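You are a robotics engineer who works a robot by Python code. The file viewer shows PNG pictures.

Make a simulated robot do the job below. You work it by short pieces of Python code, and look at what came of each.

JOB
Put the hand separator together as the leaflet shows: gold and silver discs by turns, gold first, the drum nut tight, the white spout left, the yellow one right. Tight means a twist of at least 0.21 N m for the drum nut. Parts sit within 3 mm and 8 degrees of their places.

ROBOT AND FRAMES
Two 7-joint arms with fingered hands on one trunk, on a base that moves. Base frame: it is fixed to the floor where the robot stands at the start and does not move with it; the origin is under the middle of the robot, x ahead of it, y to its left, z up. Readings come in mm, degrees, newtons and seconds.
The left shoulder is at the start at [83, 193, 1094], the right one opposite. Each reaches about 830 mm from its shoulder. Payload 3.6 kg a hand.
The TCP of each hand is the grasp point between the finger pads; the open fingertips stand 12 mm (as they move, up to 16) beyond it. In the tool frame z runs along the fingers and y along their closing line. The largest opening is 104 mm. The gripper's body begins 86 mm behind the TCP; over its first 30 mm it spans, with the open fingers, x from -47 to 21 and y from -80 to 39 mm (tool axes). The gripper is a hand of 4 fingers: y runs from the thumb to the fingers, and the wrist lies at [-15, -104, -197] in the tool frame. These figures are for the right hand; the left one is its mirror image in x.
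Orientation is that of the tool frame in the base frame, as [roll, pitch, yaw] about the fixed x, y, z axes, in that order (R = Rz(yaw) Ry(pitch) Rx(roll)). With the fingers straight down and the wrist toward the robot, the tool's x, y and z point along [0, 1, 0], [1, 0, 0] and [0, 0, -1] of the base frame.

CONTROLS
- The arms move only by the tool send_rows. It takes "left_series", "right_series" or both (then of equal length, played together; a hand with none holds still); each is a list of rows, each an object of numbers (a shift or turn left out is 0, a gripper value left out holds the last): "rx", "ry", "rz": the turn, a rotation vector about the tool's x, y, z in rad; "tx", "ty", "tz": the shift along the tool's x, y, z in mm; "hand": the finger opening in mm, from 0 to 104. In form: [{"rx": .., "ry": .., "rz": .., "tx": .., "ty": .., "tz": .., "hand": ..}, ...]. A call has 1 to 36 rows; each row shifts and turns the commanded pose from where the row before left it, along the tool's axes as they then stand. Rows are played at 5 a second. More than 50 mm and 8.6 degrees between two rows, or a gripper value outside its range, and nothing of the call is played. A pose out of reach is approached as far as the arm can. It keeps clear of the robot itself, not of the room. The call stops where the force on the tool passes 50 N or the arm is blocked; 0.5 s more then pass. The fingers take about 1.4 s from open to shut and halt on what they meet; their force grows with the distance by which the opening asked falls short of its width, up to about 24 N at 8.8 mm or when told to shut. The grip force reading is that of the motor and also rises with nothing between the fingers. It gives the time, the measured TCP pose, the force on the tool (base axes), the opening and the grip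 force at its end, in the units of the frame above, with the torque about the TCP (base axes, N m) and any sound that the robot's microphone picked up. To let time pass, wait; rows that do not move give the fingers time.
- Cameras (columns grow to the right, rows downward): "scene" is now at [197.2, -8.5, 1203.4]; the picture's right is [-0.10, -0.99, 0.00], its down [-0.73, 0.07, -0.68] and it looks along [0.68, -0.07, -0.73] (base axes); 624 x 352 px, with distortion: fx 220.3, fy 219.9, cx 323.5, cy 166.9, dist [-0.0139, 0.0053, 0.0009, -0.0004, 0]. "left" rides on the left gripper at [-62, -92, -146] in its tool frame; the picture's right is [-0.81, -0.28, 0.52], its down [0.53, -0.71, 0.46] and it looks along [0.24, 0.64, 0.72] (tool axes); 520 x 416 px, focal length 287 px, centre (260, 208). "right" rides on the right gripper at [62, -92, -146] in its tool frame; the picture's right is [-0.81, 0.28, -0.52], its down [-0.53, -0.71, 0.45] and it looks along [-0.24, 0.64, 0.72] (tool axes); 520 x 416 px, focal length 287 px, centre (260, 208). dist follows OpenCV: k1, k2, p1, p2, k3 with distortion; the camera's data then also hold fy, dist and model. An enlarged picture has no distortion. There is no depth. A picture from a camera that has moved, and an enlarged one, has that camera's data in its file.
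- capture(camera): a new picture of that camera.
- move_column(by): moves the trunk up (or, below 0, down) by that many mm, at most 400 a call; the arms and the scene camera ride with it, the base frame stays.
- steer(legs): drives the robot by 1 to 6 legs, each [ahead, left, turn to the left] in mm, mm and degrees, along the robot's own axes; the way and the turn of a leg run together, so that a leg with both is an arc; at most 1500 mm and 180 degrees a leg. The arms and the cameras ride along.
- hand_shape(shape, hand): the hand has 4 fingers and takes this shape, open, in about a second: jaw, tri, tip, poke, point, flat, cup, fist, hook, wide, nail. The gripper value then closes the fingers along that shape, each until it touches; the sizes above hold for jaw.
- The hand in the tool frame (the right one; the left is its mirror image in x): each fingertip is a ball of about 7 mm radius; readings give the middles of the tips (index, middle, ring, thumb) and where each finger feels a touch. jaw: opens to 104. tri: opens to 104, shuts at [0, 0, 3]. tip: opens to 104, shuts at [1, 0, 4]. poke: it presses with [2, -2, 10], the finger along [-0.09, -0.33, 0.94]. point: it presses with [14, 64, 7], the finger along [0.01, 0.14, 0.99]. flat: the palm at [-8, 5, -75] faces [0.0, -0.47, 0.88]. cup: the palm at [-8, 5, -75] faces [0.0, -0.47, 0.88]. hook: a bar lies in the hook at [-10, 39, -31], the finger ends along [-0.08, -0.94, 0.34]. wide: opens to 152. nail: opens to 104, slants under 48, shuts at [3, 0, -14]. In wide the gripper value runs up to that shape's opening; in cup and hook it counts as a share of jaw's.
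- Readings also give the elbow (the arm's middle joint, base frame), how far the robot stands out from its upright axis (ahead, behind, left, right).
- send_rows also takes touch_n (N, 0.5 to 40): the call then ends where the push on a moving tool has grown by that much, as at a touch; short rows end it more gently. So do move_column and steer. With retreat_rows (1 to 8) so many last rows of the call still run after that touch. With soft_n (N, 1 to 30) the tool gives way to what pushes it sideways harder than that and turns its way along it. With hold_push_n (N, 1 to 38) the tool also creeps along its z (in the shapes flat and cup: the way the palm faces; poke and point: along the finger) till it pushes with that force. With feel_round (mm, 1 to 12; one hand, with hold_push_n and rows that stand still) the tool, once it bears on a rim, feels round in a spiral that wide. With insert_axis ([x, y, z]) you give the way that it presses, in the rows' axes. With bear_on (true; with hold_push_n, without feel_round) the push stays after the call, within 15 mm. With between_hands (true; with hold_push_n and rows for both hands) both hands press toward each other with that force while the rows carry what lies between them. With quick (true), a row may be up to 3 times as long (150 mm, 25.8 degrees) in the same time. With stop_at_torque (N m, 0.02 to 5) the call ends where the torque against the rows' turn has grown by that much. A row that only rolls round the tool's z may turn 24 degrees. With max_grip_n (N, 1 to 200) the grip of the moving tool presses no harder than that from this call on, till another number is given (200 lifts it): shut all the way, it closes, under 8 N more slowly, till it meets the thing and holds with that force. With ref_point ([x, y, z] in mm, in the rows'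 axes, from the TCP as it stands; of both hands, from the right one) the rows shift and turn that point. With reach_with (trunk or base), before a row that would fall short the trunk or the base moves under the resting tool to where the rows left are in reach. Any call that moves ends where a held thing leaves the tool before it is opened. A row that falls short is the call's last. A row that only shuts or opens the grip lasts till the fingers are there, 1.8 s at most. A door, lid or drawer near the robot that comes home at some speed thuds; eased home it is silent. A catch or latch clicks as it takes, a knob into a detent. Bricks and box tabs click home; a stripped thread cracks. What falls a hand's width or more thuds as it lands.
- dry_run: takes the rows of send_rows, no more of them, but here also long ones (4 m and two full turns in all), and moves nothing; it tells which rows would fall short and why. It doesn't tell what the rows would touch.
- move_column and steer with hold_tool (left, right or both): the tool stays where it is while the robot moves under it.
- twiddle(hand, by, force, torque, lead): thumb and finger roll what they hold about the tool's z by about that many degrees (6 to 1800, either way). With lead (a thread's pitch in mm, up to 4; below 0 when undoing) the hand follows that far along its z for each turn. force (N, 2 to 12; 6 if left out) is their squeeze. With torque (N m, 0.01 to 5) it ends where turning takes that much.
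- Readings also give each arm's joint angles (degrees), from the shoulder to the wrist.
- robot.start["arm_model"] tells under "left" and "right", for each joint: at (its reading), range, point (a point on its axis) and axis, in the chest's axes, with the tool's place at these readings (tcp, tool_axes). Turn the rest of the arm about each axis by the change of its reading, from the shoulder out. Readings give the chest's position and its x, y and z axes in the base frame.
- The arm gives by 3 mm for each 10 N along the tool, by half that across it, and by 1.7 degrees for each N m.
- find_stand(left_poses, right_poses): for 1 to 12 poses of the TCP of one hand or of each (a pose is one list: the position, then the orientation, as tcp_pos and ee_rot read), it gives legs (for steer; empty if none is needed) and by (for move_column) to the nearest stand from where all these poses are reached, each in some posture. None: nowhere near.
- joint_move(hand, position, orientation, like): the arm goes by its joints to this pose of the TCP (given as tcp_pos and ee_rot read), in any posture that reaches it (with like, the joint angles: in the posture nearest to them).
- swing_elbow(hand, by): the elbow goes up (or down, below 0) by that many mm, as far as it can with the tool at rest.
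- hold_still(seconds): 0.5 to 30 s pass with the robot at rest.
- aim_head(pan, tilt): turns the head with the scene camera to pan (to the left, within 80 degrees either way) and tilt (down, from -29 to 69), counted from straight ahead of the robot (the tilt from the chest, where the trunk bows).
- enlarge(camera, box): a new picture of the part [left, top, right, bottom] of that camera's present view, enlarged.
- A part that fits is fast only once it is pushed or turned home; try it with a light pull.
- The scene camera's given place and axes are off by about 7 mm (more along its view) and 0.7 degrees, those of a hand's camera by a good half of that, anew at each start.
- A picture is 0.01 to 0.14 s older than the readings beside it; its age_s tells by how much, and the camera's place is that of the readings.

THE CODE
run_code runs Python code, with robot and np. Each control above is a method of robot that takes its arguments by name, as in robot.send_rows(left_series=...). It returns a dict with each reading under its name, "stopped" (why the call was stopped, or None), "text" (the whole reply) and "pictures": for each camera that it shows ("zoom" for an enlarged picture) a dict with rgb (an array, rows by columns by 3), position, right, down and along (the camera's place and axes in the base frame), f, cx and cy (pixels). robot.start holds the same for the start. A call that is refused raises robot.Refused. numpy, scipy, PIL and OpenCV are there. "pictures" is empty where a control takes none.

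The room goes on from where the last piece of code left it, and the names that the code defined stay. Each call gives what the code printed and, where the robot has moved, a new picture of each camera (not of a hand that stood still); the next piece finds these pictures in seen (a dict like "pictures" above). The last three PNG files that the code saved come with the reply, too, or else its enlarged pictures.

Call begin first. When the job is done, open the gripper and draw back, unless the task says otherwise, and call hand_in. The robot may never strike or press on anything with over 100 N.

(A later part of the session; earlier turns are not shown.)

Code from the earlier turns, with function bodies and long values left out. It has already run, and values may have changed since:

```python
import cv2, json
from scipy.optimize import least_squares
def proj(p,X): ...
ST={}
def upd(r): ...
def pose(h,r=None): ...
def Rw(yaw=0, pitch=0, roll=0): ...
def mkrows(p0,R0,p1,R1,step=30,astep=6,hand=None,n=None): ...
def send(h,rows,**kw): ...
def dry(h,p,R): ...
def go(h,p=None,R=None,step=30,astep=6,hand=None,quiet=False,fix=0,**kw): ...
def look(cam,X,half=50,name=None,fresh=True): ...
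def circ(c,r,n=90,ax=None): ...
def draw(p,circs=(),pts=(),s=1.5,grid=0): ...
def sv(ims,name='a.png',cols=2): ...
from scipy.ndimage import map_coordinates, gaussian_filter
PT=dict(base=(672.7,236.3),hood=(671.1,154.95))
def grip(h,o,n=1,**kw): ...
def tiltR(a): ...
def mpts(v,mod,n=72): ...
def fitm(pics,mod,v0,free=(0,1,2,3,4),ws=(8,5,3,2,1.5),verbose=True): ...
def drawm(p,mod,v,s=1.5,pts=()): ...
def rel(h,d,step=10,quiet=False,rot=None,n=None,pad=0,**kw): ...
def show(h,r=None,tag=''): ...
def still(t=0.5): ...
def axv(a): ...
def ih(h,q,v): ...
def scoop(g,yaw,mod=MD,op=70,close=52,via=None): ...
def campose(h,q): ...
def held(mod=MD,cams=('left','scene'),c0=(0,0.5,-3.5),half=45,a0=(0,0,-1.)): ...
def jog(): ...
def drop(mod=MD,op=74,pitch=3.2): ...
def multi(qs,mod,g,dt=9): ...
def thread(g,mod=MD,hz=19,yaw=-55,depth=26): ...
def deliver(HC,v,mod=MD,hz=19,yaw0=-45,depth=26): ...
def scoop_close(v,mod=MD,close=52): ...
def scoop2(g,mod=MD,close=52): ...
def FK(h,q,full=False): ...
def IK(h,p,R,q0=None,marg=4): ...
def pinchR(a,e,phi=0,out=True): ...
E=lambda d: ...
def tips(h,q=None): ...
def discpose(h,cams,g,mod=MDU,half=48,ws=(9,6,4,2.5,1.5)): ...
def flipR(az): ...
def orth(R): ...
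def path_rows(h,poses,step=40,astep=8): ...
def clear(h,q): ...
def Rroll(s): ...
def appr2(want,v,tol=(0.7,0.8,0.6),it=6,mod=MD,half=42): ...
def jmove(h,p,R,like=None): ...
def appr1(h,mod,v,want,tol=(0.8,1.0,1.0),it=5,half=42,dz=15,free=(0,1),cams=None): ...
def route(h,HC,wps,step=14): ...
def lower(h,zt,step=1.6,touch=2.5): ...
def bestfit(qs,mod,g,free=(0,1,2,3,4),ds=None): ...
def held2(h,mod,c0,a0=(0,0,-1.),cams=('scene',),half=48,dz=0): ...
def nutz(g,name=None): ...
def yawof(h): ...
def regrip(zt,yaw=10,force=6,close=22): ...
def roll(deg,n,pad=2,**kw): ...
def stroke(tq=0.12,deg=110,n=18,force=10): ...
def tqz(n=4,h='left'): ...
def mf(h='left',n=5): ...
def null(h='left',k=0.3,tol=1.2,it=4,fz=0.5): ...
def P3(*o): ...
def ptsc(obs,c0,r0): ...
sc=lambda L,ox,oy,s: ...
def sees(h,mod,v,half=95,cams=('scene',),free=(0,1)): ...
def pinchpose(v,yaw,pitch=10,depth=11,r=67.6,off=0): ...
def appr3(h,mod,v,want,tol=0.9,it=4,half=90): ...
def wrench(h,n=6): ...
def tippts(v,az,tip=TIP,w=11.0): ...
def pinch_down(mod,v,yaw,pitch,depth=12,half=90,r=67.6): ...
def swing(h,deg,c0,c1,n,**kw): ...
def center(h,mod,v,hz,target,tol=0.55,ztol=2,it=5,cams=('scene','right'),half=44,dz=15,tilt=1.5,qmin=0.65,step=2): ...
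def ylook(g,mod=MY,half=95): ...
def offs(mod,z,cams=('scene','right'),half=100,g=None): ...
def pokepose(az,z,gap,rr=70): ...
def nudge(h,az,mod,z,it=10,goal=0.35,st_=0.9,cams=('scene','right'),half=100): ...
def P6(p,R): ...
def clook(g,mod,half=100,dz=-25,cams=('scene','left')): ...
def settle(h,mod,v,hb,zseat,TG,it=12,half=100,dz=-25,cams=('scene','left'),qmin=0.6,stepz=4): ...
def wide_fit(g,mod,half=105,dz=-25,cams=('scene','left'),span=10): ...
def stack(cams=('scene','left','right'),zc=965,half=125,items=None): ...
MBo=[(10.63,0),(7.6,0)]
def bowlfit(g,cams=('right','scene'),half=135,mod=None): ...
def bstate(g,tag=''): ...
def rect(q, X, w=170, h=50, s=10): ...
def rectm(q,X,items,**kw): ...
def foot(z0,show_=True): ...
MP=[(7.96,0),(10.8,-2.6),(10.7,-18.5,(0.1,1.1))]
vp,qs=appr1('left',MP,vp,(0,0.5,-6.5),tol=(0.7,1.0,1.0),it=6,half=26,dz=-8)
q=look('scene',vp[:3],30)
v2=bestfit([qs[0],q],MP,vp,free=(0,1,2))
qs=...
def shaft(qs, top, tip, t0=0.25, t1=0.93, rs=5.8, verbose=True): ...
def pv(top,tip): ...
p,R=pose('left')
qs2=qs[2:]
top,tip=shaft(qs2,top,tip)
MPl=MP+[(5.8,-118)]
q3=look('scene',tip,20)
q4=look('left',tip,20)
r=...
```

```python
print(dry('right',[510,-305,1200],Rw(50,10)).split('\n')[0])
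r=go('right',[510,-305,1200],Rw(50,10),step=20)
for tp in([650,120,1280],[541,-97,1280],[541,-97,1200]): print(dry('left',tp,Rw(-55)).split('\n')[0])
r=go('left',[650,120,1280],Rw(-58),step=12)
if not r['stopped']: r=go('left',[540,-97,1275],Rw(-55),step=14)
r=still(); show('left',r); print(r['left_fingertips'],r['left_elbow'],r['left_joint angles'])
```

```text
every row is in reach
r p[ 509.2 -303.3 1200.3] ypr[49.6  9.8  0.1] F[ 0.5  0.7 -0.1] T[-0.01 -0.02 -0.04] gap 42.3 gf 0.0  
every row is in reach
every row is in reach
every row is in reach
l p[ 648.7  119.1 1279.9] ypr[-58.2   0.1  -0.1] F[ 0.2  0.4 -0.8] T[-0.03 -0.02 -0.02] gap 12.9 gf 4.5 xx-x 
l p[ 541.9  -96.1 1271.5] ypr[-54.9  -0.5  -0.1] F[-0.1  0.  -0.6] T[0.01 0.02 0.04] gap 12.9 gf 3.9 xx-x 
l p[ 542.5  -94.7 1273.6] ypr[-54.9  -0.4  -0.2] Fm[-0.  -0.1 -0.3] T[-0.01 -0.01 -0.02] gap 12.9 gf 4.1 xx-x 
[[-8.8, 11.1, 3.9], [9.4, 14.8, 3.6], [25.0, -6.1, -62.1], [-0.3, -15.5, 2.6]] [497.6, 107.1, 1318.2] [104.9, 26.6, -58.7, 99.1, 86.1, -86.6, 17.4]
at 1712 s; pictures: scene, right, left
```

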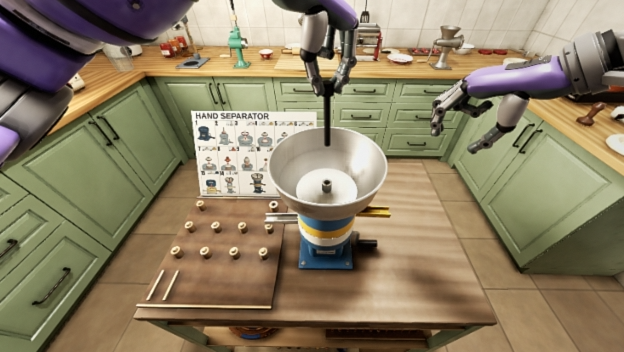

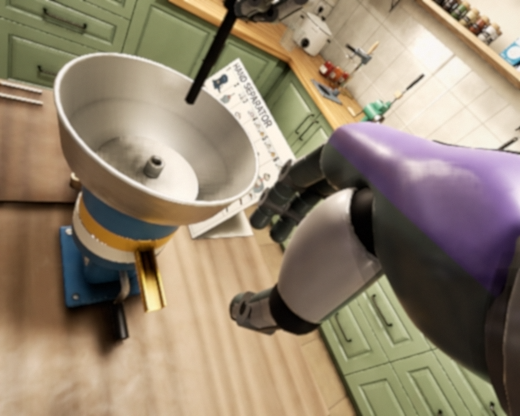

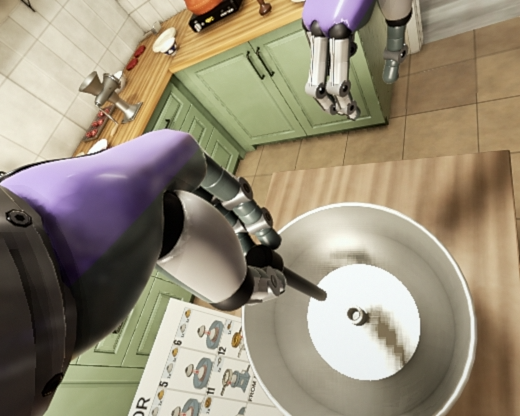

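```python
r=go('left',[539.5,-97.5,1190],Rw(-55),step=10,touch_n=3); still()
def plugstate(cams=('scene','right'),t=(0.25,0.93),boss=True,save=True):
    global VB
    p,R=pose('left'); top=p+R@PT; tip=p+R@PB
    qs=[look(c_,(top+tip)/2-[0,0,10],62) for c_ in cams]
    if boss:
        VB=bestfit(qs,MBo,VB,free=(0,1,2),ds=[(0,0,0,0,0),(1.5,0,0,0,0),(-1.5,0,0,0,0),(0,1.5,0,0,0),(0,-1.5,0,0,0),(0,0,1.5,0,0),(0,0,-1.5,0,0)])
    top,tip=shaft(qs,top,tip,*t,rs=5.7); v=pv(top,tip)
    print('  tip-boss',(tip-VB[:3]).round(1),'tilt',v[3:].round(1),'in hand',(R.T@(top-p)).round(1),(R.T@(tip-p)).round(1))
    if save:
        ims=[]
        for q in qs:
            im=drawm(q,MP+[(5.7,-119)],v,1.4); 
            for P in mpts(VB,MBo,48):
                for u,w_ in proj(q,P): cv2.circle(im,(int((u+.5)*1.4*8-4),int((w_+.5)*1.4*8-4)),8,(255,0,255),-1,cv2.LINE_AA,3)
            ims.append(im)
        sv(ims,'a.png',cols=2)
    return top,tip,v,qs
PT=np.array([2,-0.5,-6.7]); PB=np.array([2,1.5,112.3]); VB=np.r_[541.3,-96.9,1065.3,0,0]
top,tip,v,qs=plugstate()
```

```text
l p[ 538.6  -98.7 1190.5] ypr[-55.1   0.3   0. ] F[-0.2 -0.6 -0.7] T[-0.01 -0.04  0.  ] gap 12.9 gf 4.1 xx-x 
best [ 541.88  -97.13 1063.66    0.      0.  ] q 0.66
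shaft top [ 541.3  -96.5 1197.2] tip [ 542.   -99.9 1078.2] n [24, 24] r 5.50 res 0.02
  tip-boss [ 0.1 -2.7 14.5] tilt [-1.6 -0.3] in hand [ 3.4 -0.3 -6.7] [  2.1   2.6 112.3]
at 1716 s; pictures: scene, left, a.png
```

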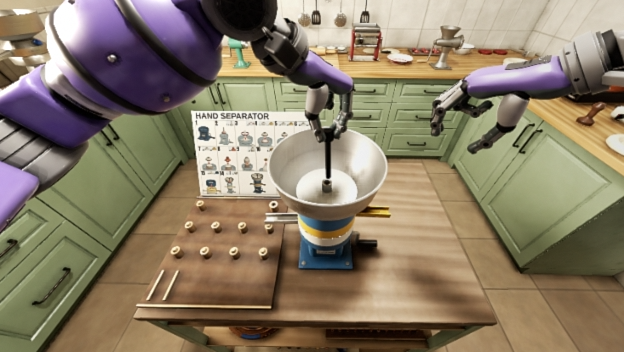

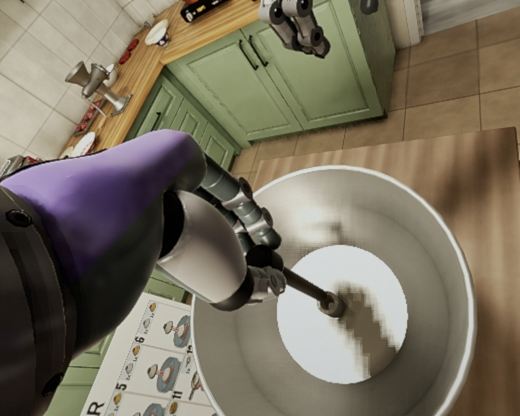

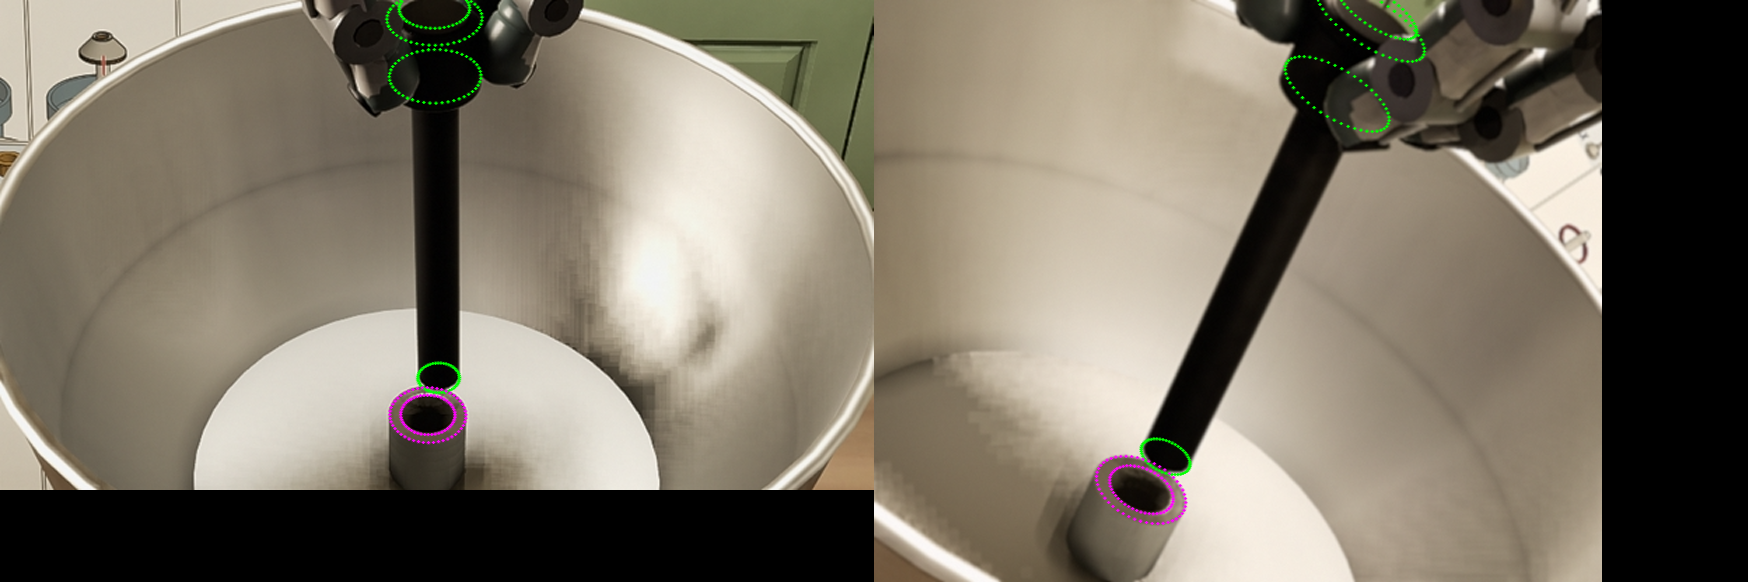

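```python
PT=np.array([3,-0.3,-5.2]); PB=np.array([2.1,2.4,112.6])
def plugmove(top,tip,v,dz,rot=True,k=1.0):
    p,R=pose('left'); Q=tiltR(-v[3:5]) if rot and np.hypot(*v[3:5])>0.8 else np.eye(3)
    tgt=np.r_[tip[:2]+k*(VB[:2]-tip[:2]),VB[2]+dz]; p1=tgt+Q@(p-tip)
    r=send('left',mkrows(p,R,p1,Q@R,1.2,0.4)[:33]+[dict(tx=0.0)]*3,touch_n=2); show('left',r); return r
r=plugmove(top,tip,v,5)
for i in range(4):
    top,tip,v,qs=plugstate()
    if np.hypot(*(tip-VB[:3])[:2])<0.7: break
    r=plugmove(top,tip,v,4.5,k=0.75)
    if r['stopped']: break
```

```text
l p[ 539.5 -100.5 1181.3] ypr[-54.9  -1.    0.8] Fm[ 0.  -0.  -0.3] T[-0.05 -0.02  0.  ] gap 12.9 gf 4.1 xx-x 
best [ 541.97  -97.14 1063.74    0.      0.  ] q 0.76
shaft top [ 542.4  -98.3 1186.5] tip [ 542.9  -98.6 1068.7] n [24, 24] r 5.52 res 0.03
  tip-boss [ 1.  -1.5  5. ] tilt [-0.1 -0.3] in hand [ 3.6 -0.2 -5.2] [  2.3   2.4 112.6]
l p[ 536.9  -98.8 1180.8] ypr[-54.9  -1.    0.8] Fm[ 0.2 -0.2  0. ] T[-0.01  0.01  0.  ] gap 12.9 gf 3.9 xx-x 
best [ 541.85  -97.23 1063.81    0.      0.  ] q 0.75
shaft top [ 541.4  -97.3 1186. ] tip [ 541.9  -97.7 1068.2] n [24, 24] r 5.50 res 0.03
  tip-boss [ 0.  -0.5  4.4] tilt [-0.2 -0.3] in hand [ 4.6  1.3 -5.2] [  3.2   3.9 112.6]
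at 1720 s; pictures: scene, left, a.png
```

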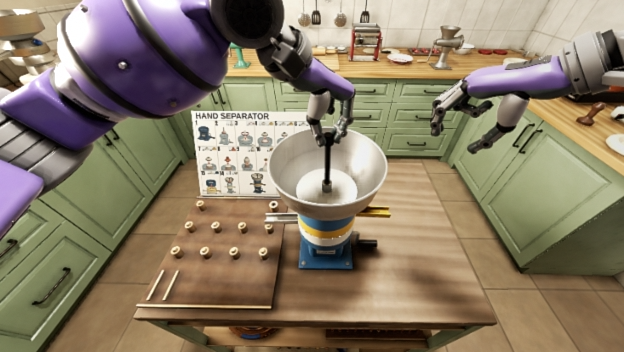

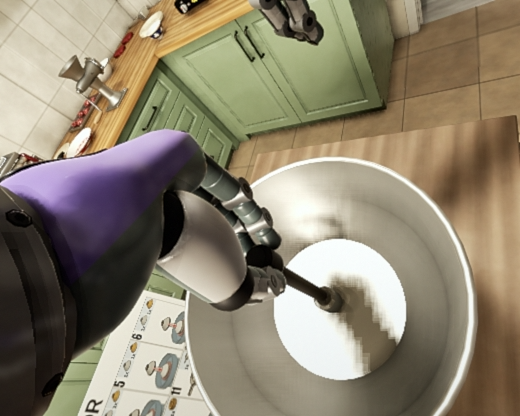

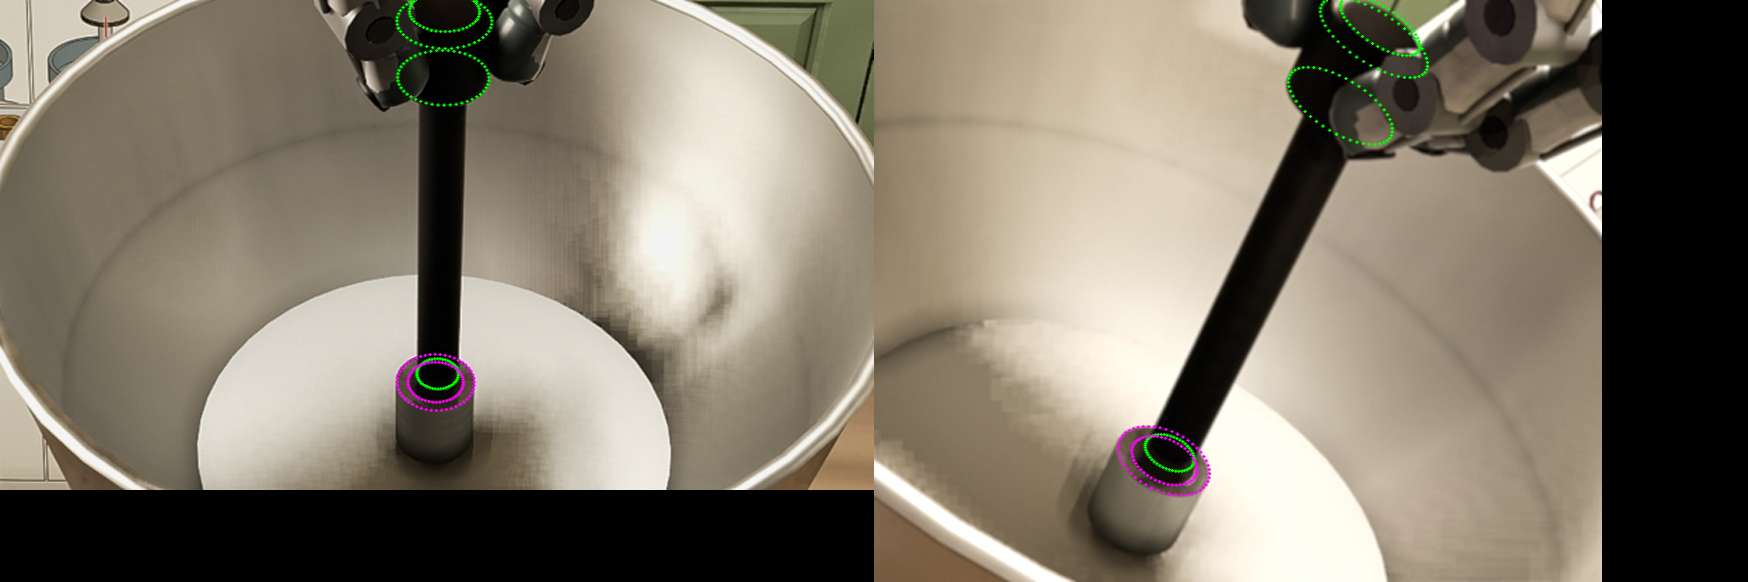

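```python
r=rel('left',[0,0.3,-11],step=0.8,touch_n=1.8,pad=2)
top,tip,v,qs=plugstate(t=(0.25,0.8),boss=False)
if not r['stopped'] and np.hypot(*v[3:5])<3:
    d=VB[:2]-(top[:2]+tip[:2])/2
    r=rel('left',[0.6*d[0],0.6*d[1],-12],step=0.8,touch_n=1.8,pad=2)
    top,tip,v,qs=plugstate(t=(0.25,0.7),boss=False)
show('left',still())
```

```text
l p[ 539.6  -96.3 1169. ] ypr[-54.9  -1.    0.8] Fm[-0.2  0.1 -0.2] T[0.02 0.04 0.02] gap 13.0 gf 3.9 xx-x 
shaft top [ 542.1  -96.2 1174.2] tip [ 542.2  -96.8 1056.4] n [24, 24] r 5.51 res 0.02
  tip-boss [ 0.4  0.4 -7.4] tilt [-0.3 -0.1] in hand [ 2.2  1.2 -5.2] [  0.3   3.9 112.5]
l p[ 538.6  -97.9 1157.1] ypr[-54.9  -0.9   0.8] Fm[-0.1 -0.1 -0. ] T[-0.08  0.    0.03] gap 15.7 gf 3.6 xx-x 
shaft top [ 540.7  -95.9 1162.3] tip [ 541.4  -96.6 1044.5] n [24, 24] r 5.58 res 0.02
  tip-boss [ -0.5   0.6 -19.3] tilt [-0.4 -0.3] in hand [ 2.9 -0.5 -5.2] [  1.4   2.3 112.6]
l p[ 538.6  -97.9 1157.2] ypr[-54.9  -0.9   0.8] Fm[ 0.5 -0.2 -0.4] T[-0.05  0.01 -0.04] gap 15.9 gf 3.8 xx-x
at 1727 s; pictures: scene, left, a.png
```

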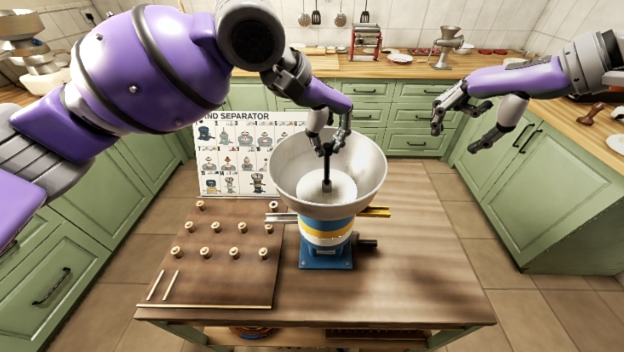

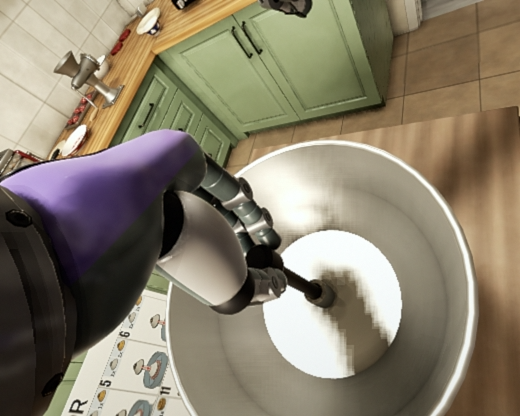

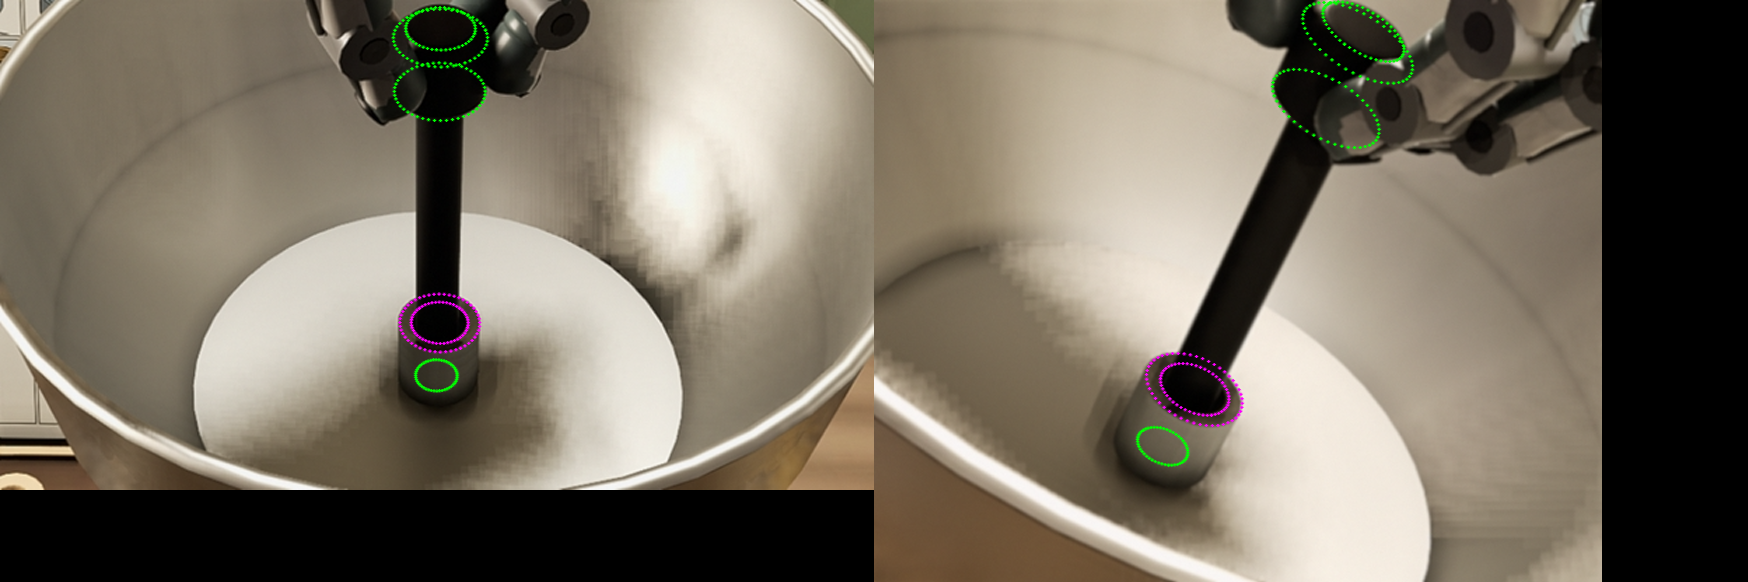

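```python
for i in range(4):
    r=rel('left',[0.2 if i==0 else 0,-0.2 if i==0 else 0,-1.6],step=0.4,touch_n=1.5,pad=2,quiet=True); st=r['stopped']; r=still(0.8); show('left',r); print(r['left_fingertips'])
    if st or r['left_mean force'][2]>0.5: break
top,tip,v,qs=plugstate(t=(0.25,0.68),boss=False)
qk=[look(c_,top-[0,0,8],24) for c_ in('scene','right')]
vk=bestfit(qk,MP,v,free=(0,1,2))
sv([drawm(q,MP,vk,1.4) for q in qk],'b.png',cols=2)
```

```text
l p[ 538.7  -98.1 1156.4] ypr[-54.9  -1.    0.8] Fm[-0.  -0.1 -0.2] T[-0.01  0.    0.03] gap 13.9 gf 4.1 xx-x 
[[-8.8, 11.1, 3.9], [8.6, 14.8, 2.8], [25.0, -6.1, -62.1], [0.0, -16.6, 3.3]]
l p[ 539.   -96.7 1155.5] ypr[-54.9  -1.    0.8] Fm[-0.1  0.1 -0.4] T[ 0.03 -0.02 -0.03] gap 13.8 gf 4.0 xx-x 
[[-8.8, 11.1, 3.9], [8.6, 14.8, 2.8], [25.0, -6.1, -62.1], [0.0, -16.6, 3.3]]
l p[ 538.   -96.8 1155.9] ypr[-55.1  -1.    0.8] F[-0.4  0.2  0.4] T[ 0.   -0.03 -0.04] gap 14.3 gf 4.1 xx-x {'stopped': 'stopped in row 4 (left hand): the force on the tool changed by as much as was asked; the commanded pose now li'}
l p[ 538.8  -97.3 1156.9] ypr[-55.1  -1.    0.8] Fm[ 0.2 -0.   0.3] T[-0.01  0.   -0.02] gap 14.6 gf 4.4 xx-x 
[[-8.8, 11.1, 3.9], [8.8, 15.2, 4.1], [25.0, -6.1, -62.1], [-0.8, -15.9, 2.3]]
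shaft top [ 541.5  -96.3 1162.1] tip [ 542.2  -96.3 1044.3] n [24, 23] r 5.51 res 0.02
  tip-boss [  0.3   0.9 -19.5] tilt [-0.  -0.3] in hand [ 2.9  0.7 -5.2] [  1.8   3.1 112.6]
best [ 539.59  -96.07 1161.77   -0.01   -0.33] q 0.72
at 1734 s; pictures: scene, a.png, b.png
```

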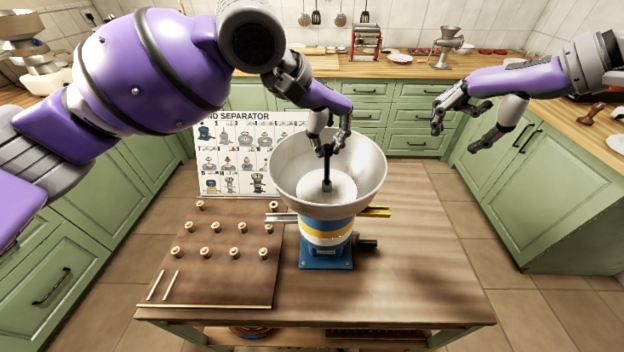

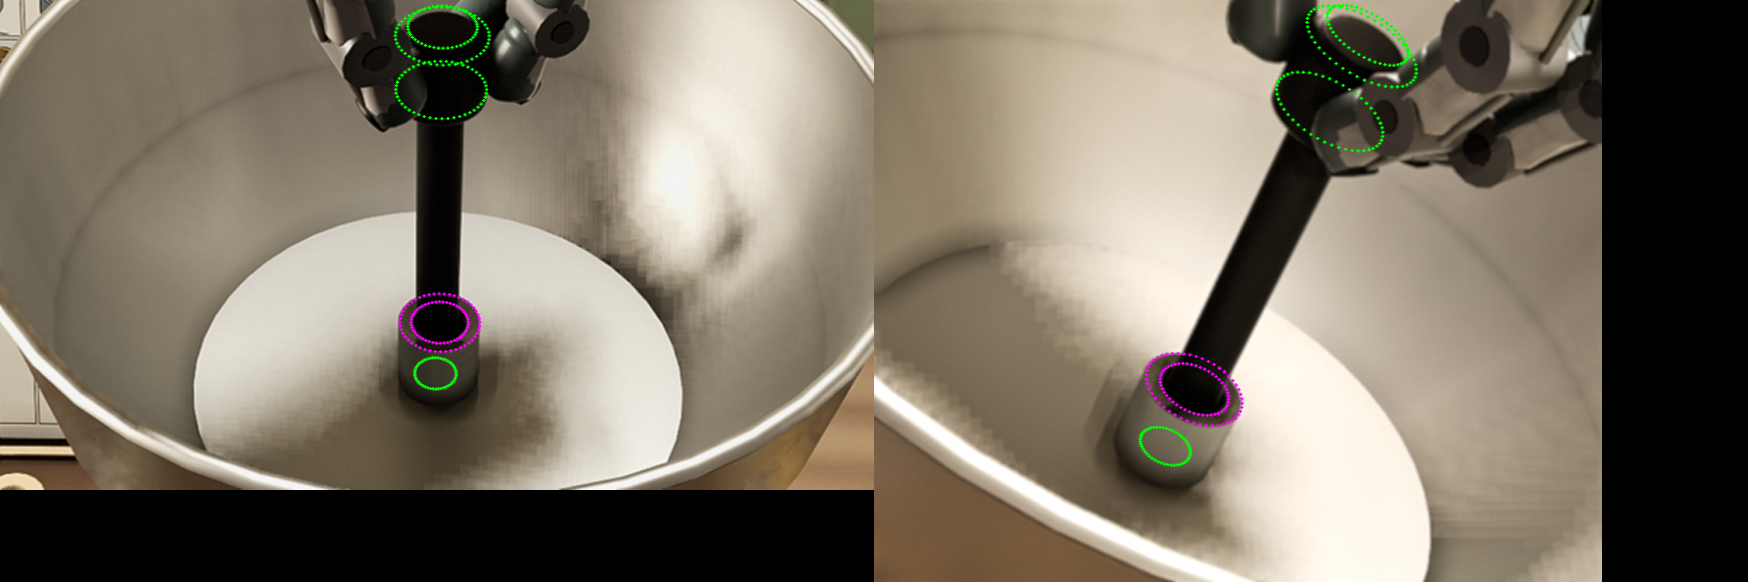

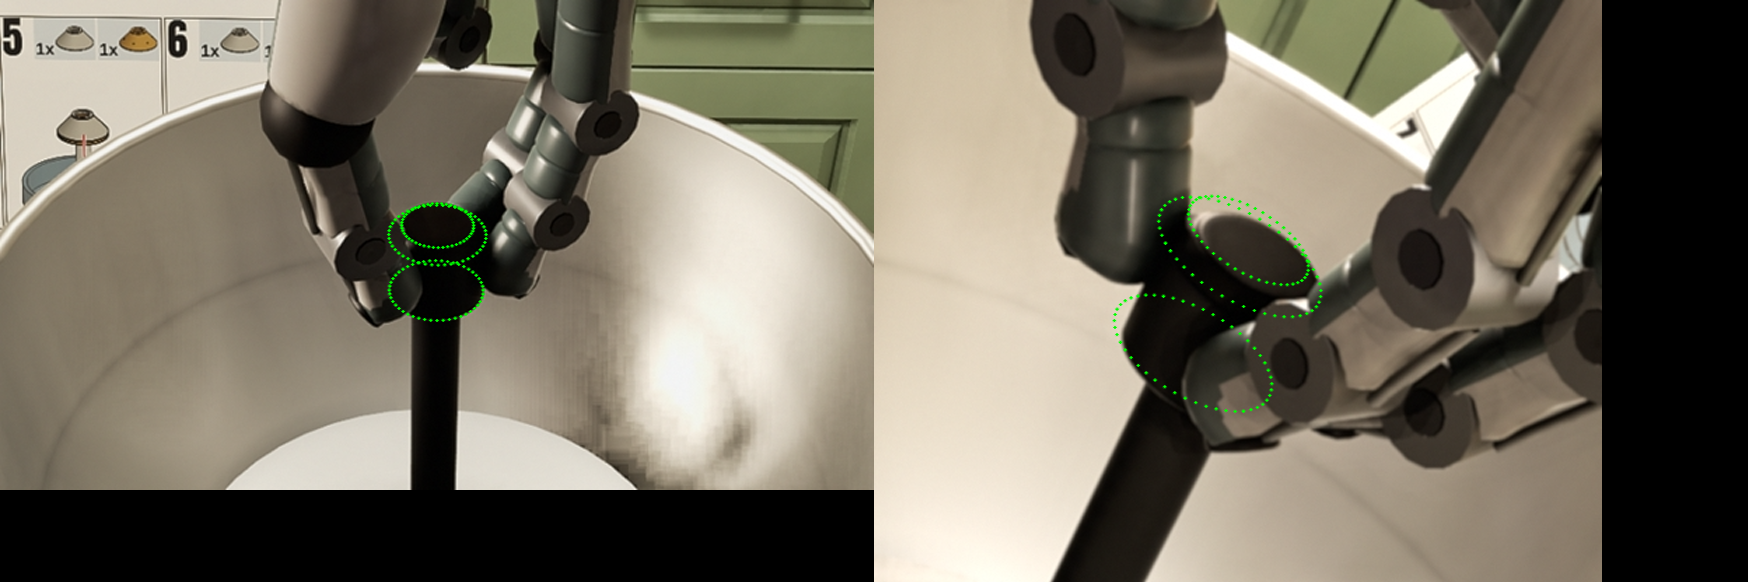

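```python
r=grip('left',0,3,max_grip_n=2)
for o in(19,23,28,36,46): r=grip('left',o,2)
show('left',r)
r=rel('left',[0,0,28],step=3,touch_n=2.5,pad=1)
if not r['stopped']: r=rel('left',[0,0,40],step=8,touch_n=3,pad=1)
still(1.0)
def plugfree(cams=('scene','right','left')):
    global VB
    qs=[look(c_,[541.5,-97,1100],72) for c_ in cams]
    VB=bestfit(qs,MBo,VB,free=(0,1,2),ds=[(0,0,0,0,0),(1,0,0,0,0),(-1,0,0,0,0),(0,1,0,0,0),(0,-1,0,0,0),(0,0,1.5,0,0)])
    top,tip=shaft(qs,np.r_[VB[:2],1161],np.r_[VB[:2],1042.5],0.3,0.7,rs=5.55); v=pv(top,tip)
    print('top-boss',(top-VB[:3]).round(1),'tip-boss',(tip-VB[:3]).round(1),'tilt',v[3:].round(1))
    qk=[look(c_,top-[0,0,8],24) for c_ in cams]; vk=bestfit(qk,MP,v,free=(0,1,2))
    sv([drawm(q,MP+[(5.5,-118.5)],vk,1.15) for q in qs],'a.png',cols=2); return v,vk
v,vk=plugfree()
```

```text
l p[ 538.8  -97.2 1156.9] ypr[-54.9  -0.9   0.8] Fm[-0.   0.   0.1] T[-0.02  0.06  0.05] gap 43.2 gf 0.0  
l p[ 539.8  -97.6 1181.6] ypr[-54.9  -0.9   0.8] F[0.5 1.3 0. ] T[ 0.01 -0.01 -0.01] gap 43.2 gf 0.0  
l p[ 538.8  -98.9 1222.8] ypr[-54.9  -0.9   0.8] F[-0.   0.2  0.7] T[0.02 0.04 0.03] gap 43.2 gf 0.1  
best [ 542.54  -96.63 1063.4     0.      0.  ] q 0.71
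shaft top [ 542.   -96.8 1161. ] tip [ 542.5  -95.7 1042.5] n [24, 24, 22] r 5.55 res 0.20
top-boss [-0.6 -0.2 97.6] tip-boss [ -0.    0.9 -20.9] tilt [ 0.5 -0.3]
best [ 542.73  -96.41 1159.7     0.52   -0.26] q 0.61
at 1745 s; pictures: scene, left, a.png
```

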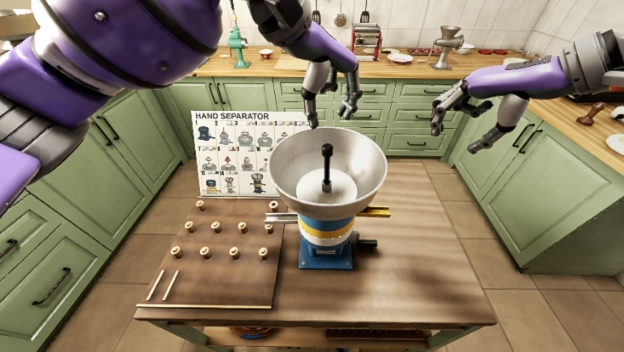

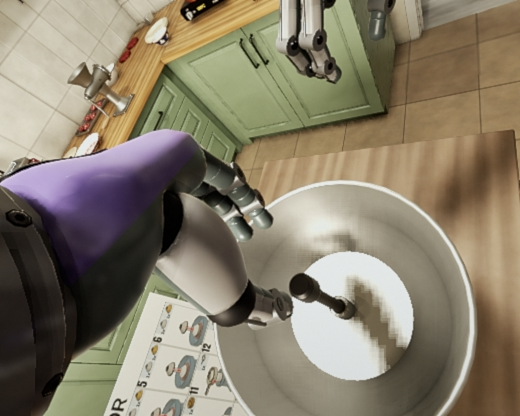

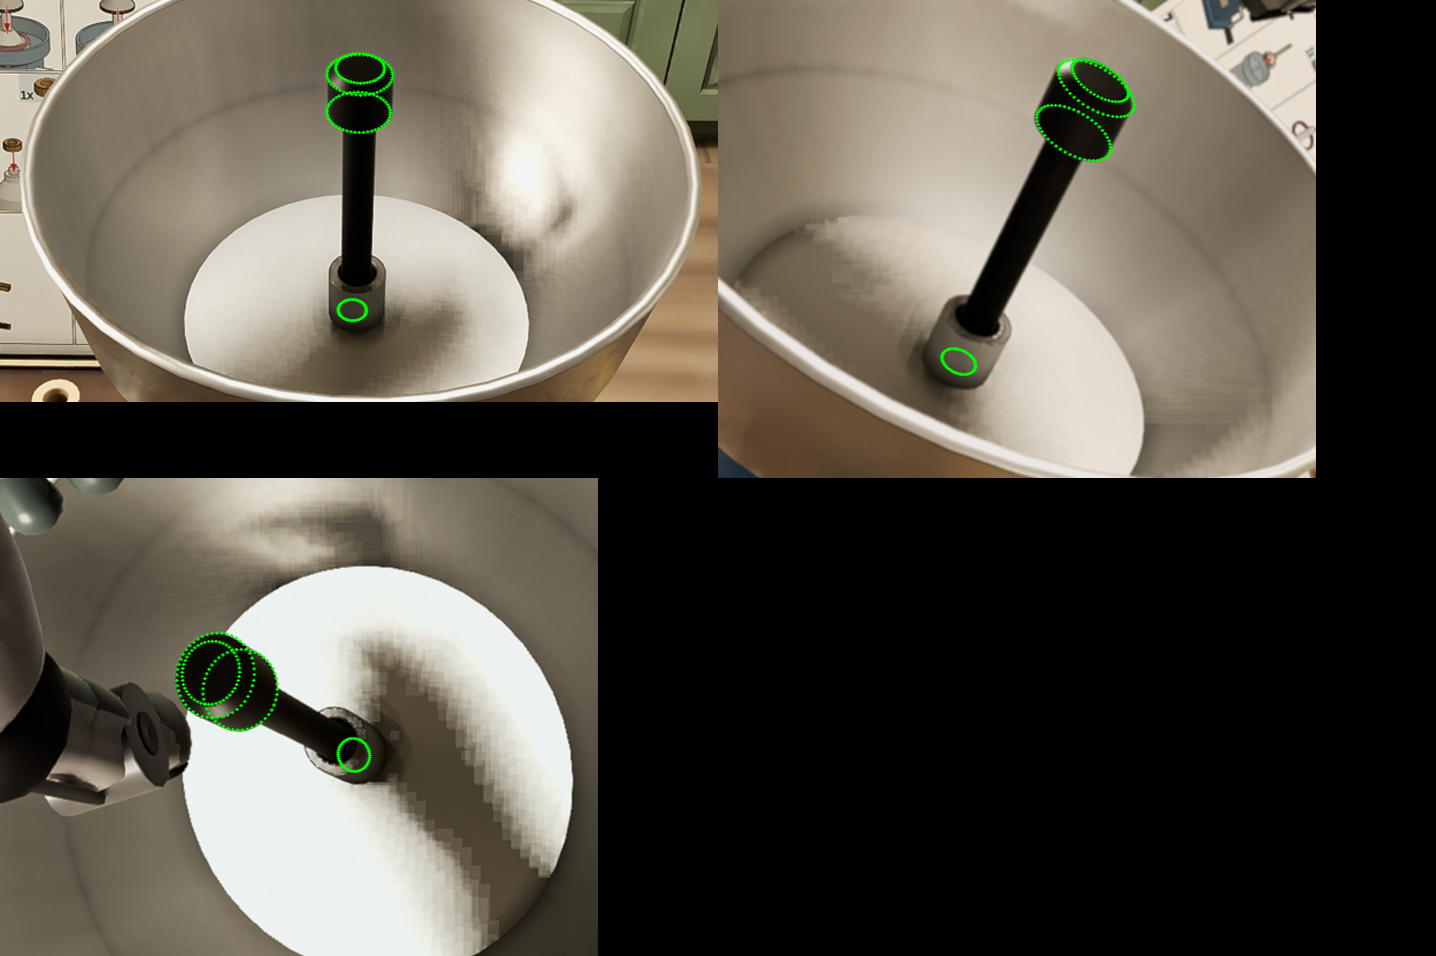

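```python
r=go('left',[570,110,1250],Rw(-70),step=20,hand=70)
r=go('left',[580,180,1230],Rw(-78,20),step=20)
r=go('right',[480,-380,1230],Rw(48,20),step=20,hand=70)
r=upd(robot.move_column(by=-200)); print(r['stopped']); show('left',r); show('right',r); print(r['left_elbow'],r['right_elbow'])
still(1.0)
ref,qs=stack(items=(('white foot',[(70.2,0)],920.6),('yellow foot',[(70.2,0)],952.9),('chamber foot',[(70.6,0)],985.2),('chamber rim/bowl foot',[(70.6,0)],1039.5)))
qq=[look(c_,[541.5,-97.8,990],200) for c_ in('scene','left','right')]
sv([draw(q,(),(),1.4) for q in qq],'a.png',cols=2)
```

```text
l p[ 569.8  110.2 1250.7] ypr[-69.7  -0.    0.2] F[-0.6  0.1 -0.5] T[0.01 0.02 0.01] gap 70.1 gf 0.1  
l p[ 578.6  180.6 1228.6] ypr[-78.1  20.    0. ] F[-0.3 -0.1 -0.6] T[ 0.03 -0.02 -0.01] gap 70.1 gf 0.1  
r p[ 479.6 -380.6 1232.1] ypr[48.  20.2 -0.1] F[0.5 0.5 0.3] T[-0.01  0.03  0.03] gap 69.6 gf 0.0  
None
l p[ 580.5  179.9 1031.3] ypr[-77.9  19.8   0. ] F[ 0.1  0.1 -0.1] T[-0.04  0.02 -0.01] gap 70.1 gf 0.0  
r p[ 480.  -379.4 1031.7] ypr[48.1 20.2 -0.2] F[ 0.7 -0.  -0.5] T[0.02 0.03 0.  ] gap 69.6 gf 0.1  
[404.5, 211.4, 984.8] [436.2, -746.7, 1145.1]
ref [540.82 -97.64] 0.75
white foot [-0.5  0.8] z 920.7 q 0.72 [[-1.1, 0.7], [-0.4, 1.0], [-0.9, 0.3]]
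yellow foot [-0.9  1. ] z 953.2 q 0.63 [[-1.3, 0.4], [-0.6, 1.4], [0.2, -0.9]]
chamber foot [-0.5  0.9] z 985.4 q 0.68 [[-0.7, 0.1], [-0.3, 1.1], [-0.1, -0.9]]
chamber rim/bowl foot [-0.3  2.1] z 1038.9 q 0.72 [[-0.3, 0.8], [-0.0, 2.2], [0.1, 0.3]]
at 1755 s; pictures: scene, right, left, a.png
```

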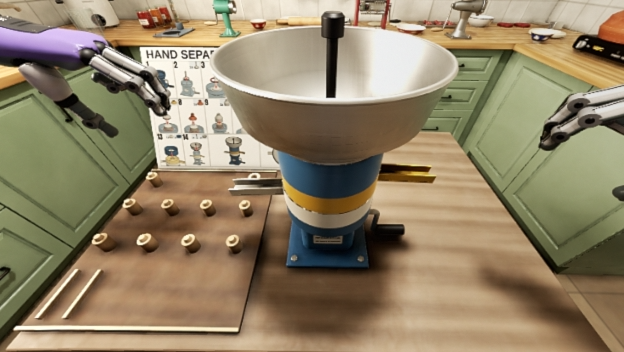

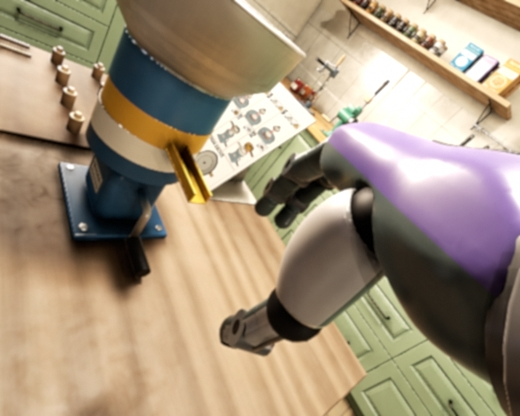

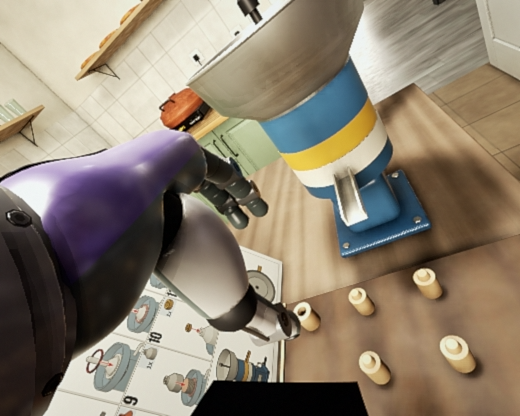

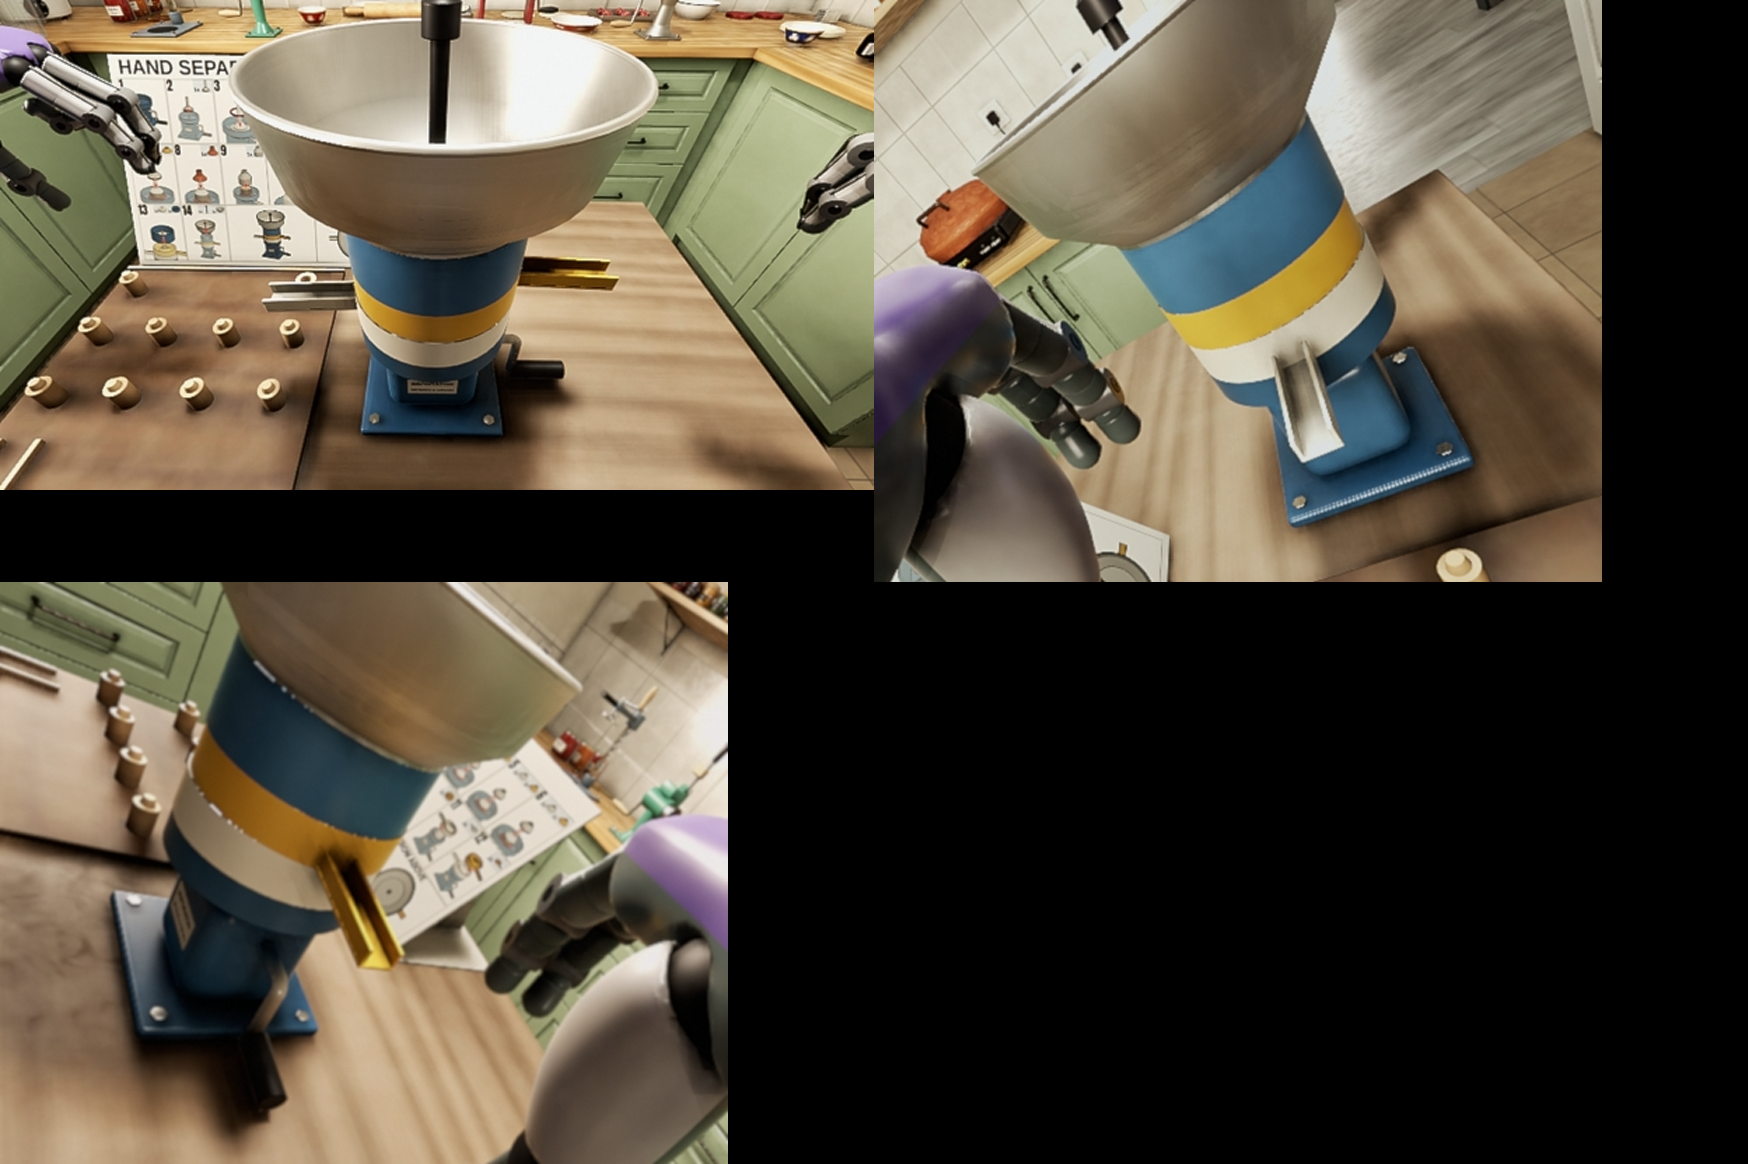

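```python
ims=[]
for c_ in('scene','left','right'):
    q=look(c_,[541.5,-97.8,985],135 if c_=='scene' else 150)
    im,to,rt=rect(q,[541.2,-97.6,985 if c_!='scene' else 960],w=200,h=250 if c_!='scene' else 250,s=3.1); im=np.ascontiguousarray(im)
    P=to(circ(np.array([541.2,-97.6,950.]),70.6,360)); a,b=P[:,0].min(),P[:,0].max()
    for x in(a-3*3.1,b+3*3.1): cv2.line(im,(int(x*8),0),(int(x*8),8*im.shape[0]),(255,0,255),1,cv2.LINE_AA,3)
    ims.append(im)
sv(ims,'a.png',cols=3)
# bowl against the housing, each camera on its own (z held)
qs=[look(c_,[541.5,-97.8,985],150) for c_ in('scene','left','right')]
for q,c_ in zip(qs,('scene','left','right')):
    o=[]
    for r_,z in((70.6,896.35),(70.2,920.7),(70.2,953.1),(70.6,985.4),(70.6,1039.4)):
        o.append(fitm([q],[(r_,0,(0.1,1.1))],[541.2,-97.5,z],free=(0,1),ws=(4,3,2,1.5),verbose=False)[:2])
    print(c_,np.round(np.array(o[1:])-o[0],1).tolist())
qt=[look('scene',[541,20,928],50),look('scene',[541,-215,960],50),look('left',[541,20,928],50),look('right',[541,-215,960],50)]
PW=tippts(np.r_[540.5,-97.2,953.1,0,0],90); PY=tippts(np.r_[540.5,-97.2,985.4,0,0],-90); print(PW,PY)
sv([draw(q,(),list(PW)+list(PY),1.3) for q in qt],'b.png',cols=2)
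```

```text
scene [[-0.9, 0.6], [-1.1, 0.4], [-0.6, 0.1], [-0.9, 1.1]]
left [[-0.6, 1.1], [-0.5, 1.3], [-0.4, 1.0], [-0.6, 3.7]]
right [[-0.9, -0.1], [0.4, -0.5], [-0.1, -0.9], [-1.2, -1.2]]
[array([551.5 ,  57.04, 933.4 ]), array([529.5 ,  57.04, 933.4 ]), array([551.5, -28. , 937.9]), array([529.5, -28. , 937.9])] [array([ 529.5 , -251.44,  965.7 ]), array([ 551.5 , -251.44,  965.7 ]), array([ 529.5, -166.4,  970.2]), array([ 551.5, -166.4,  970.2])]
at 1755 s; pictures: a.png, b.png
```

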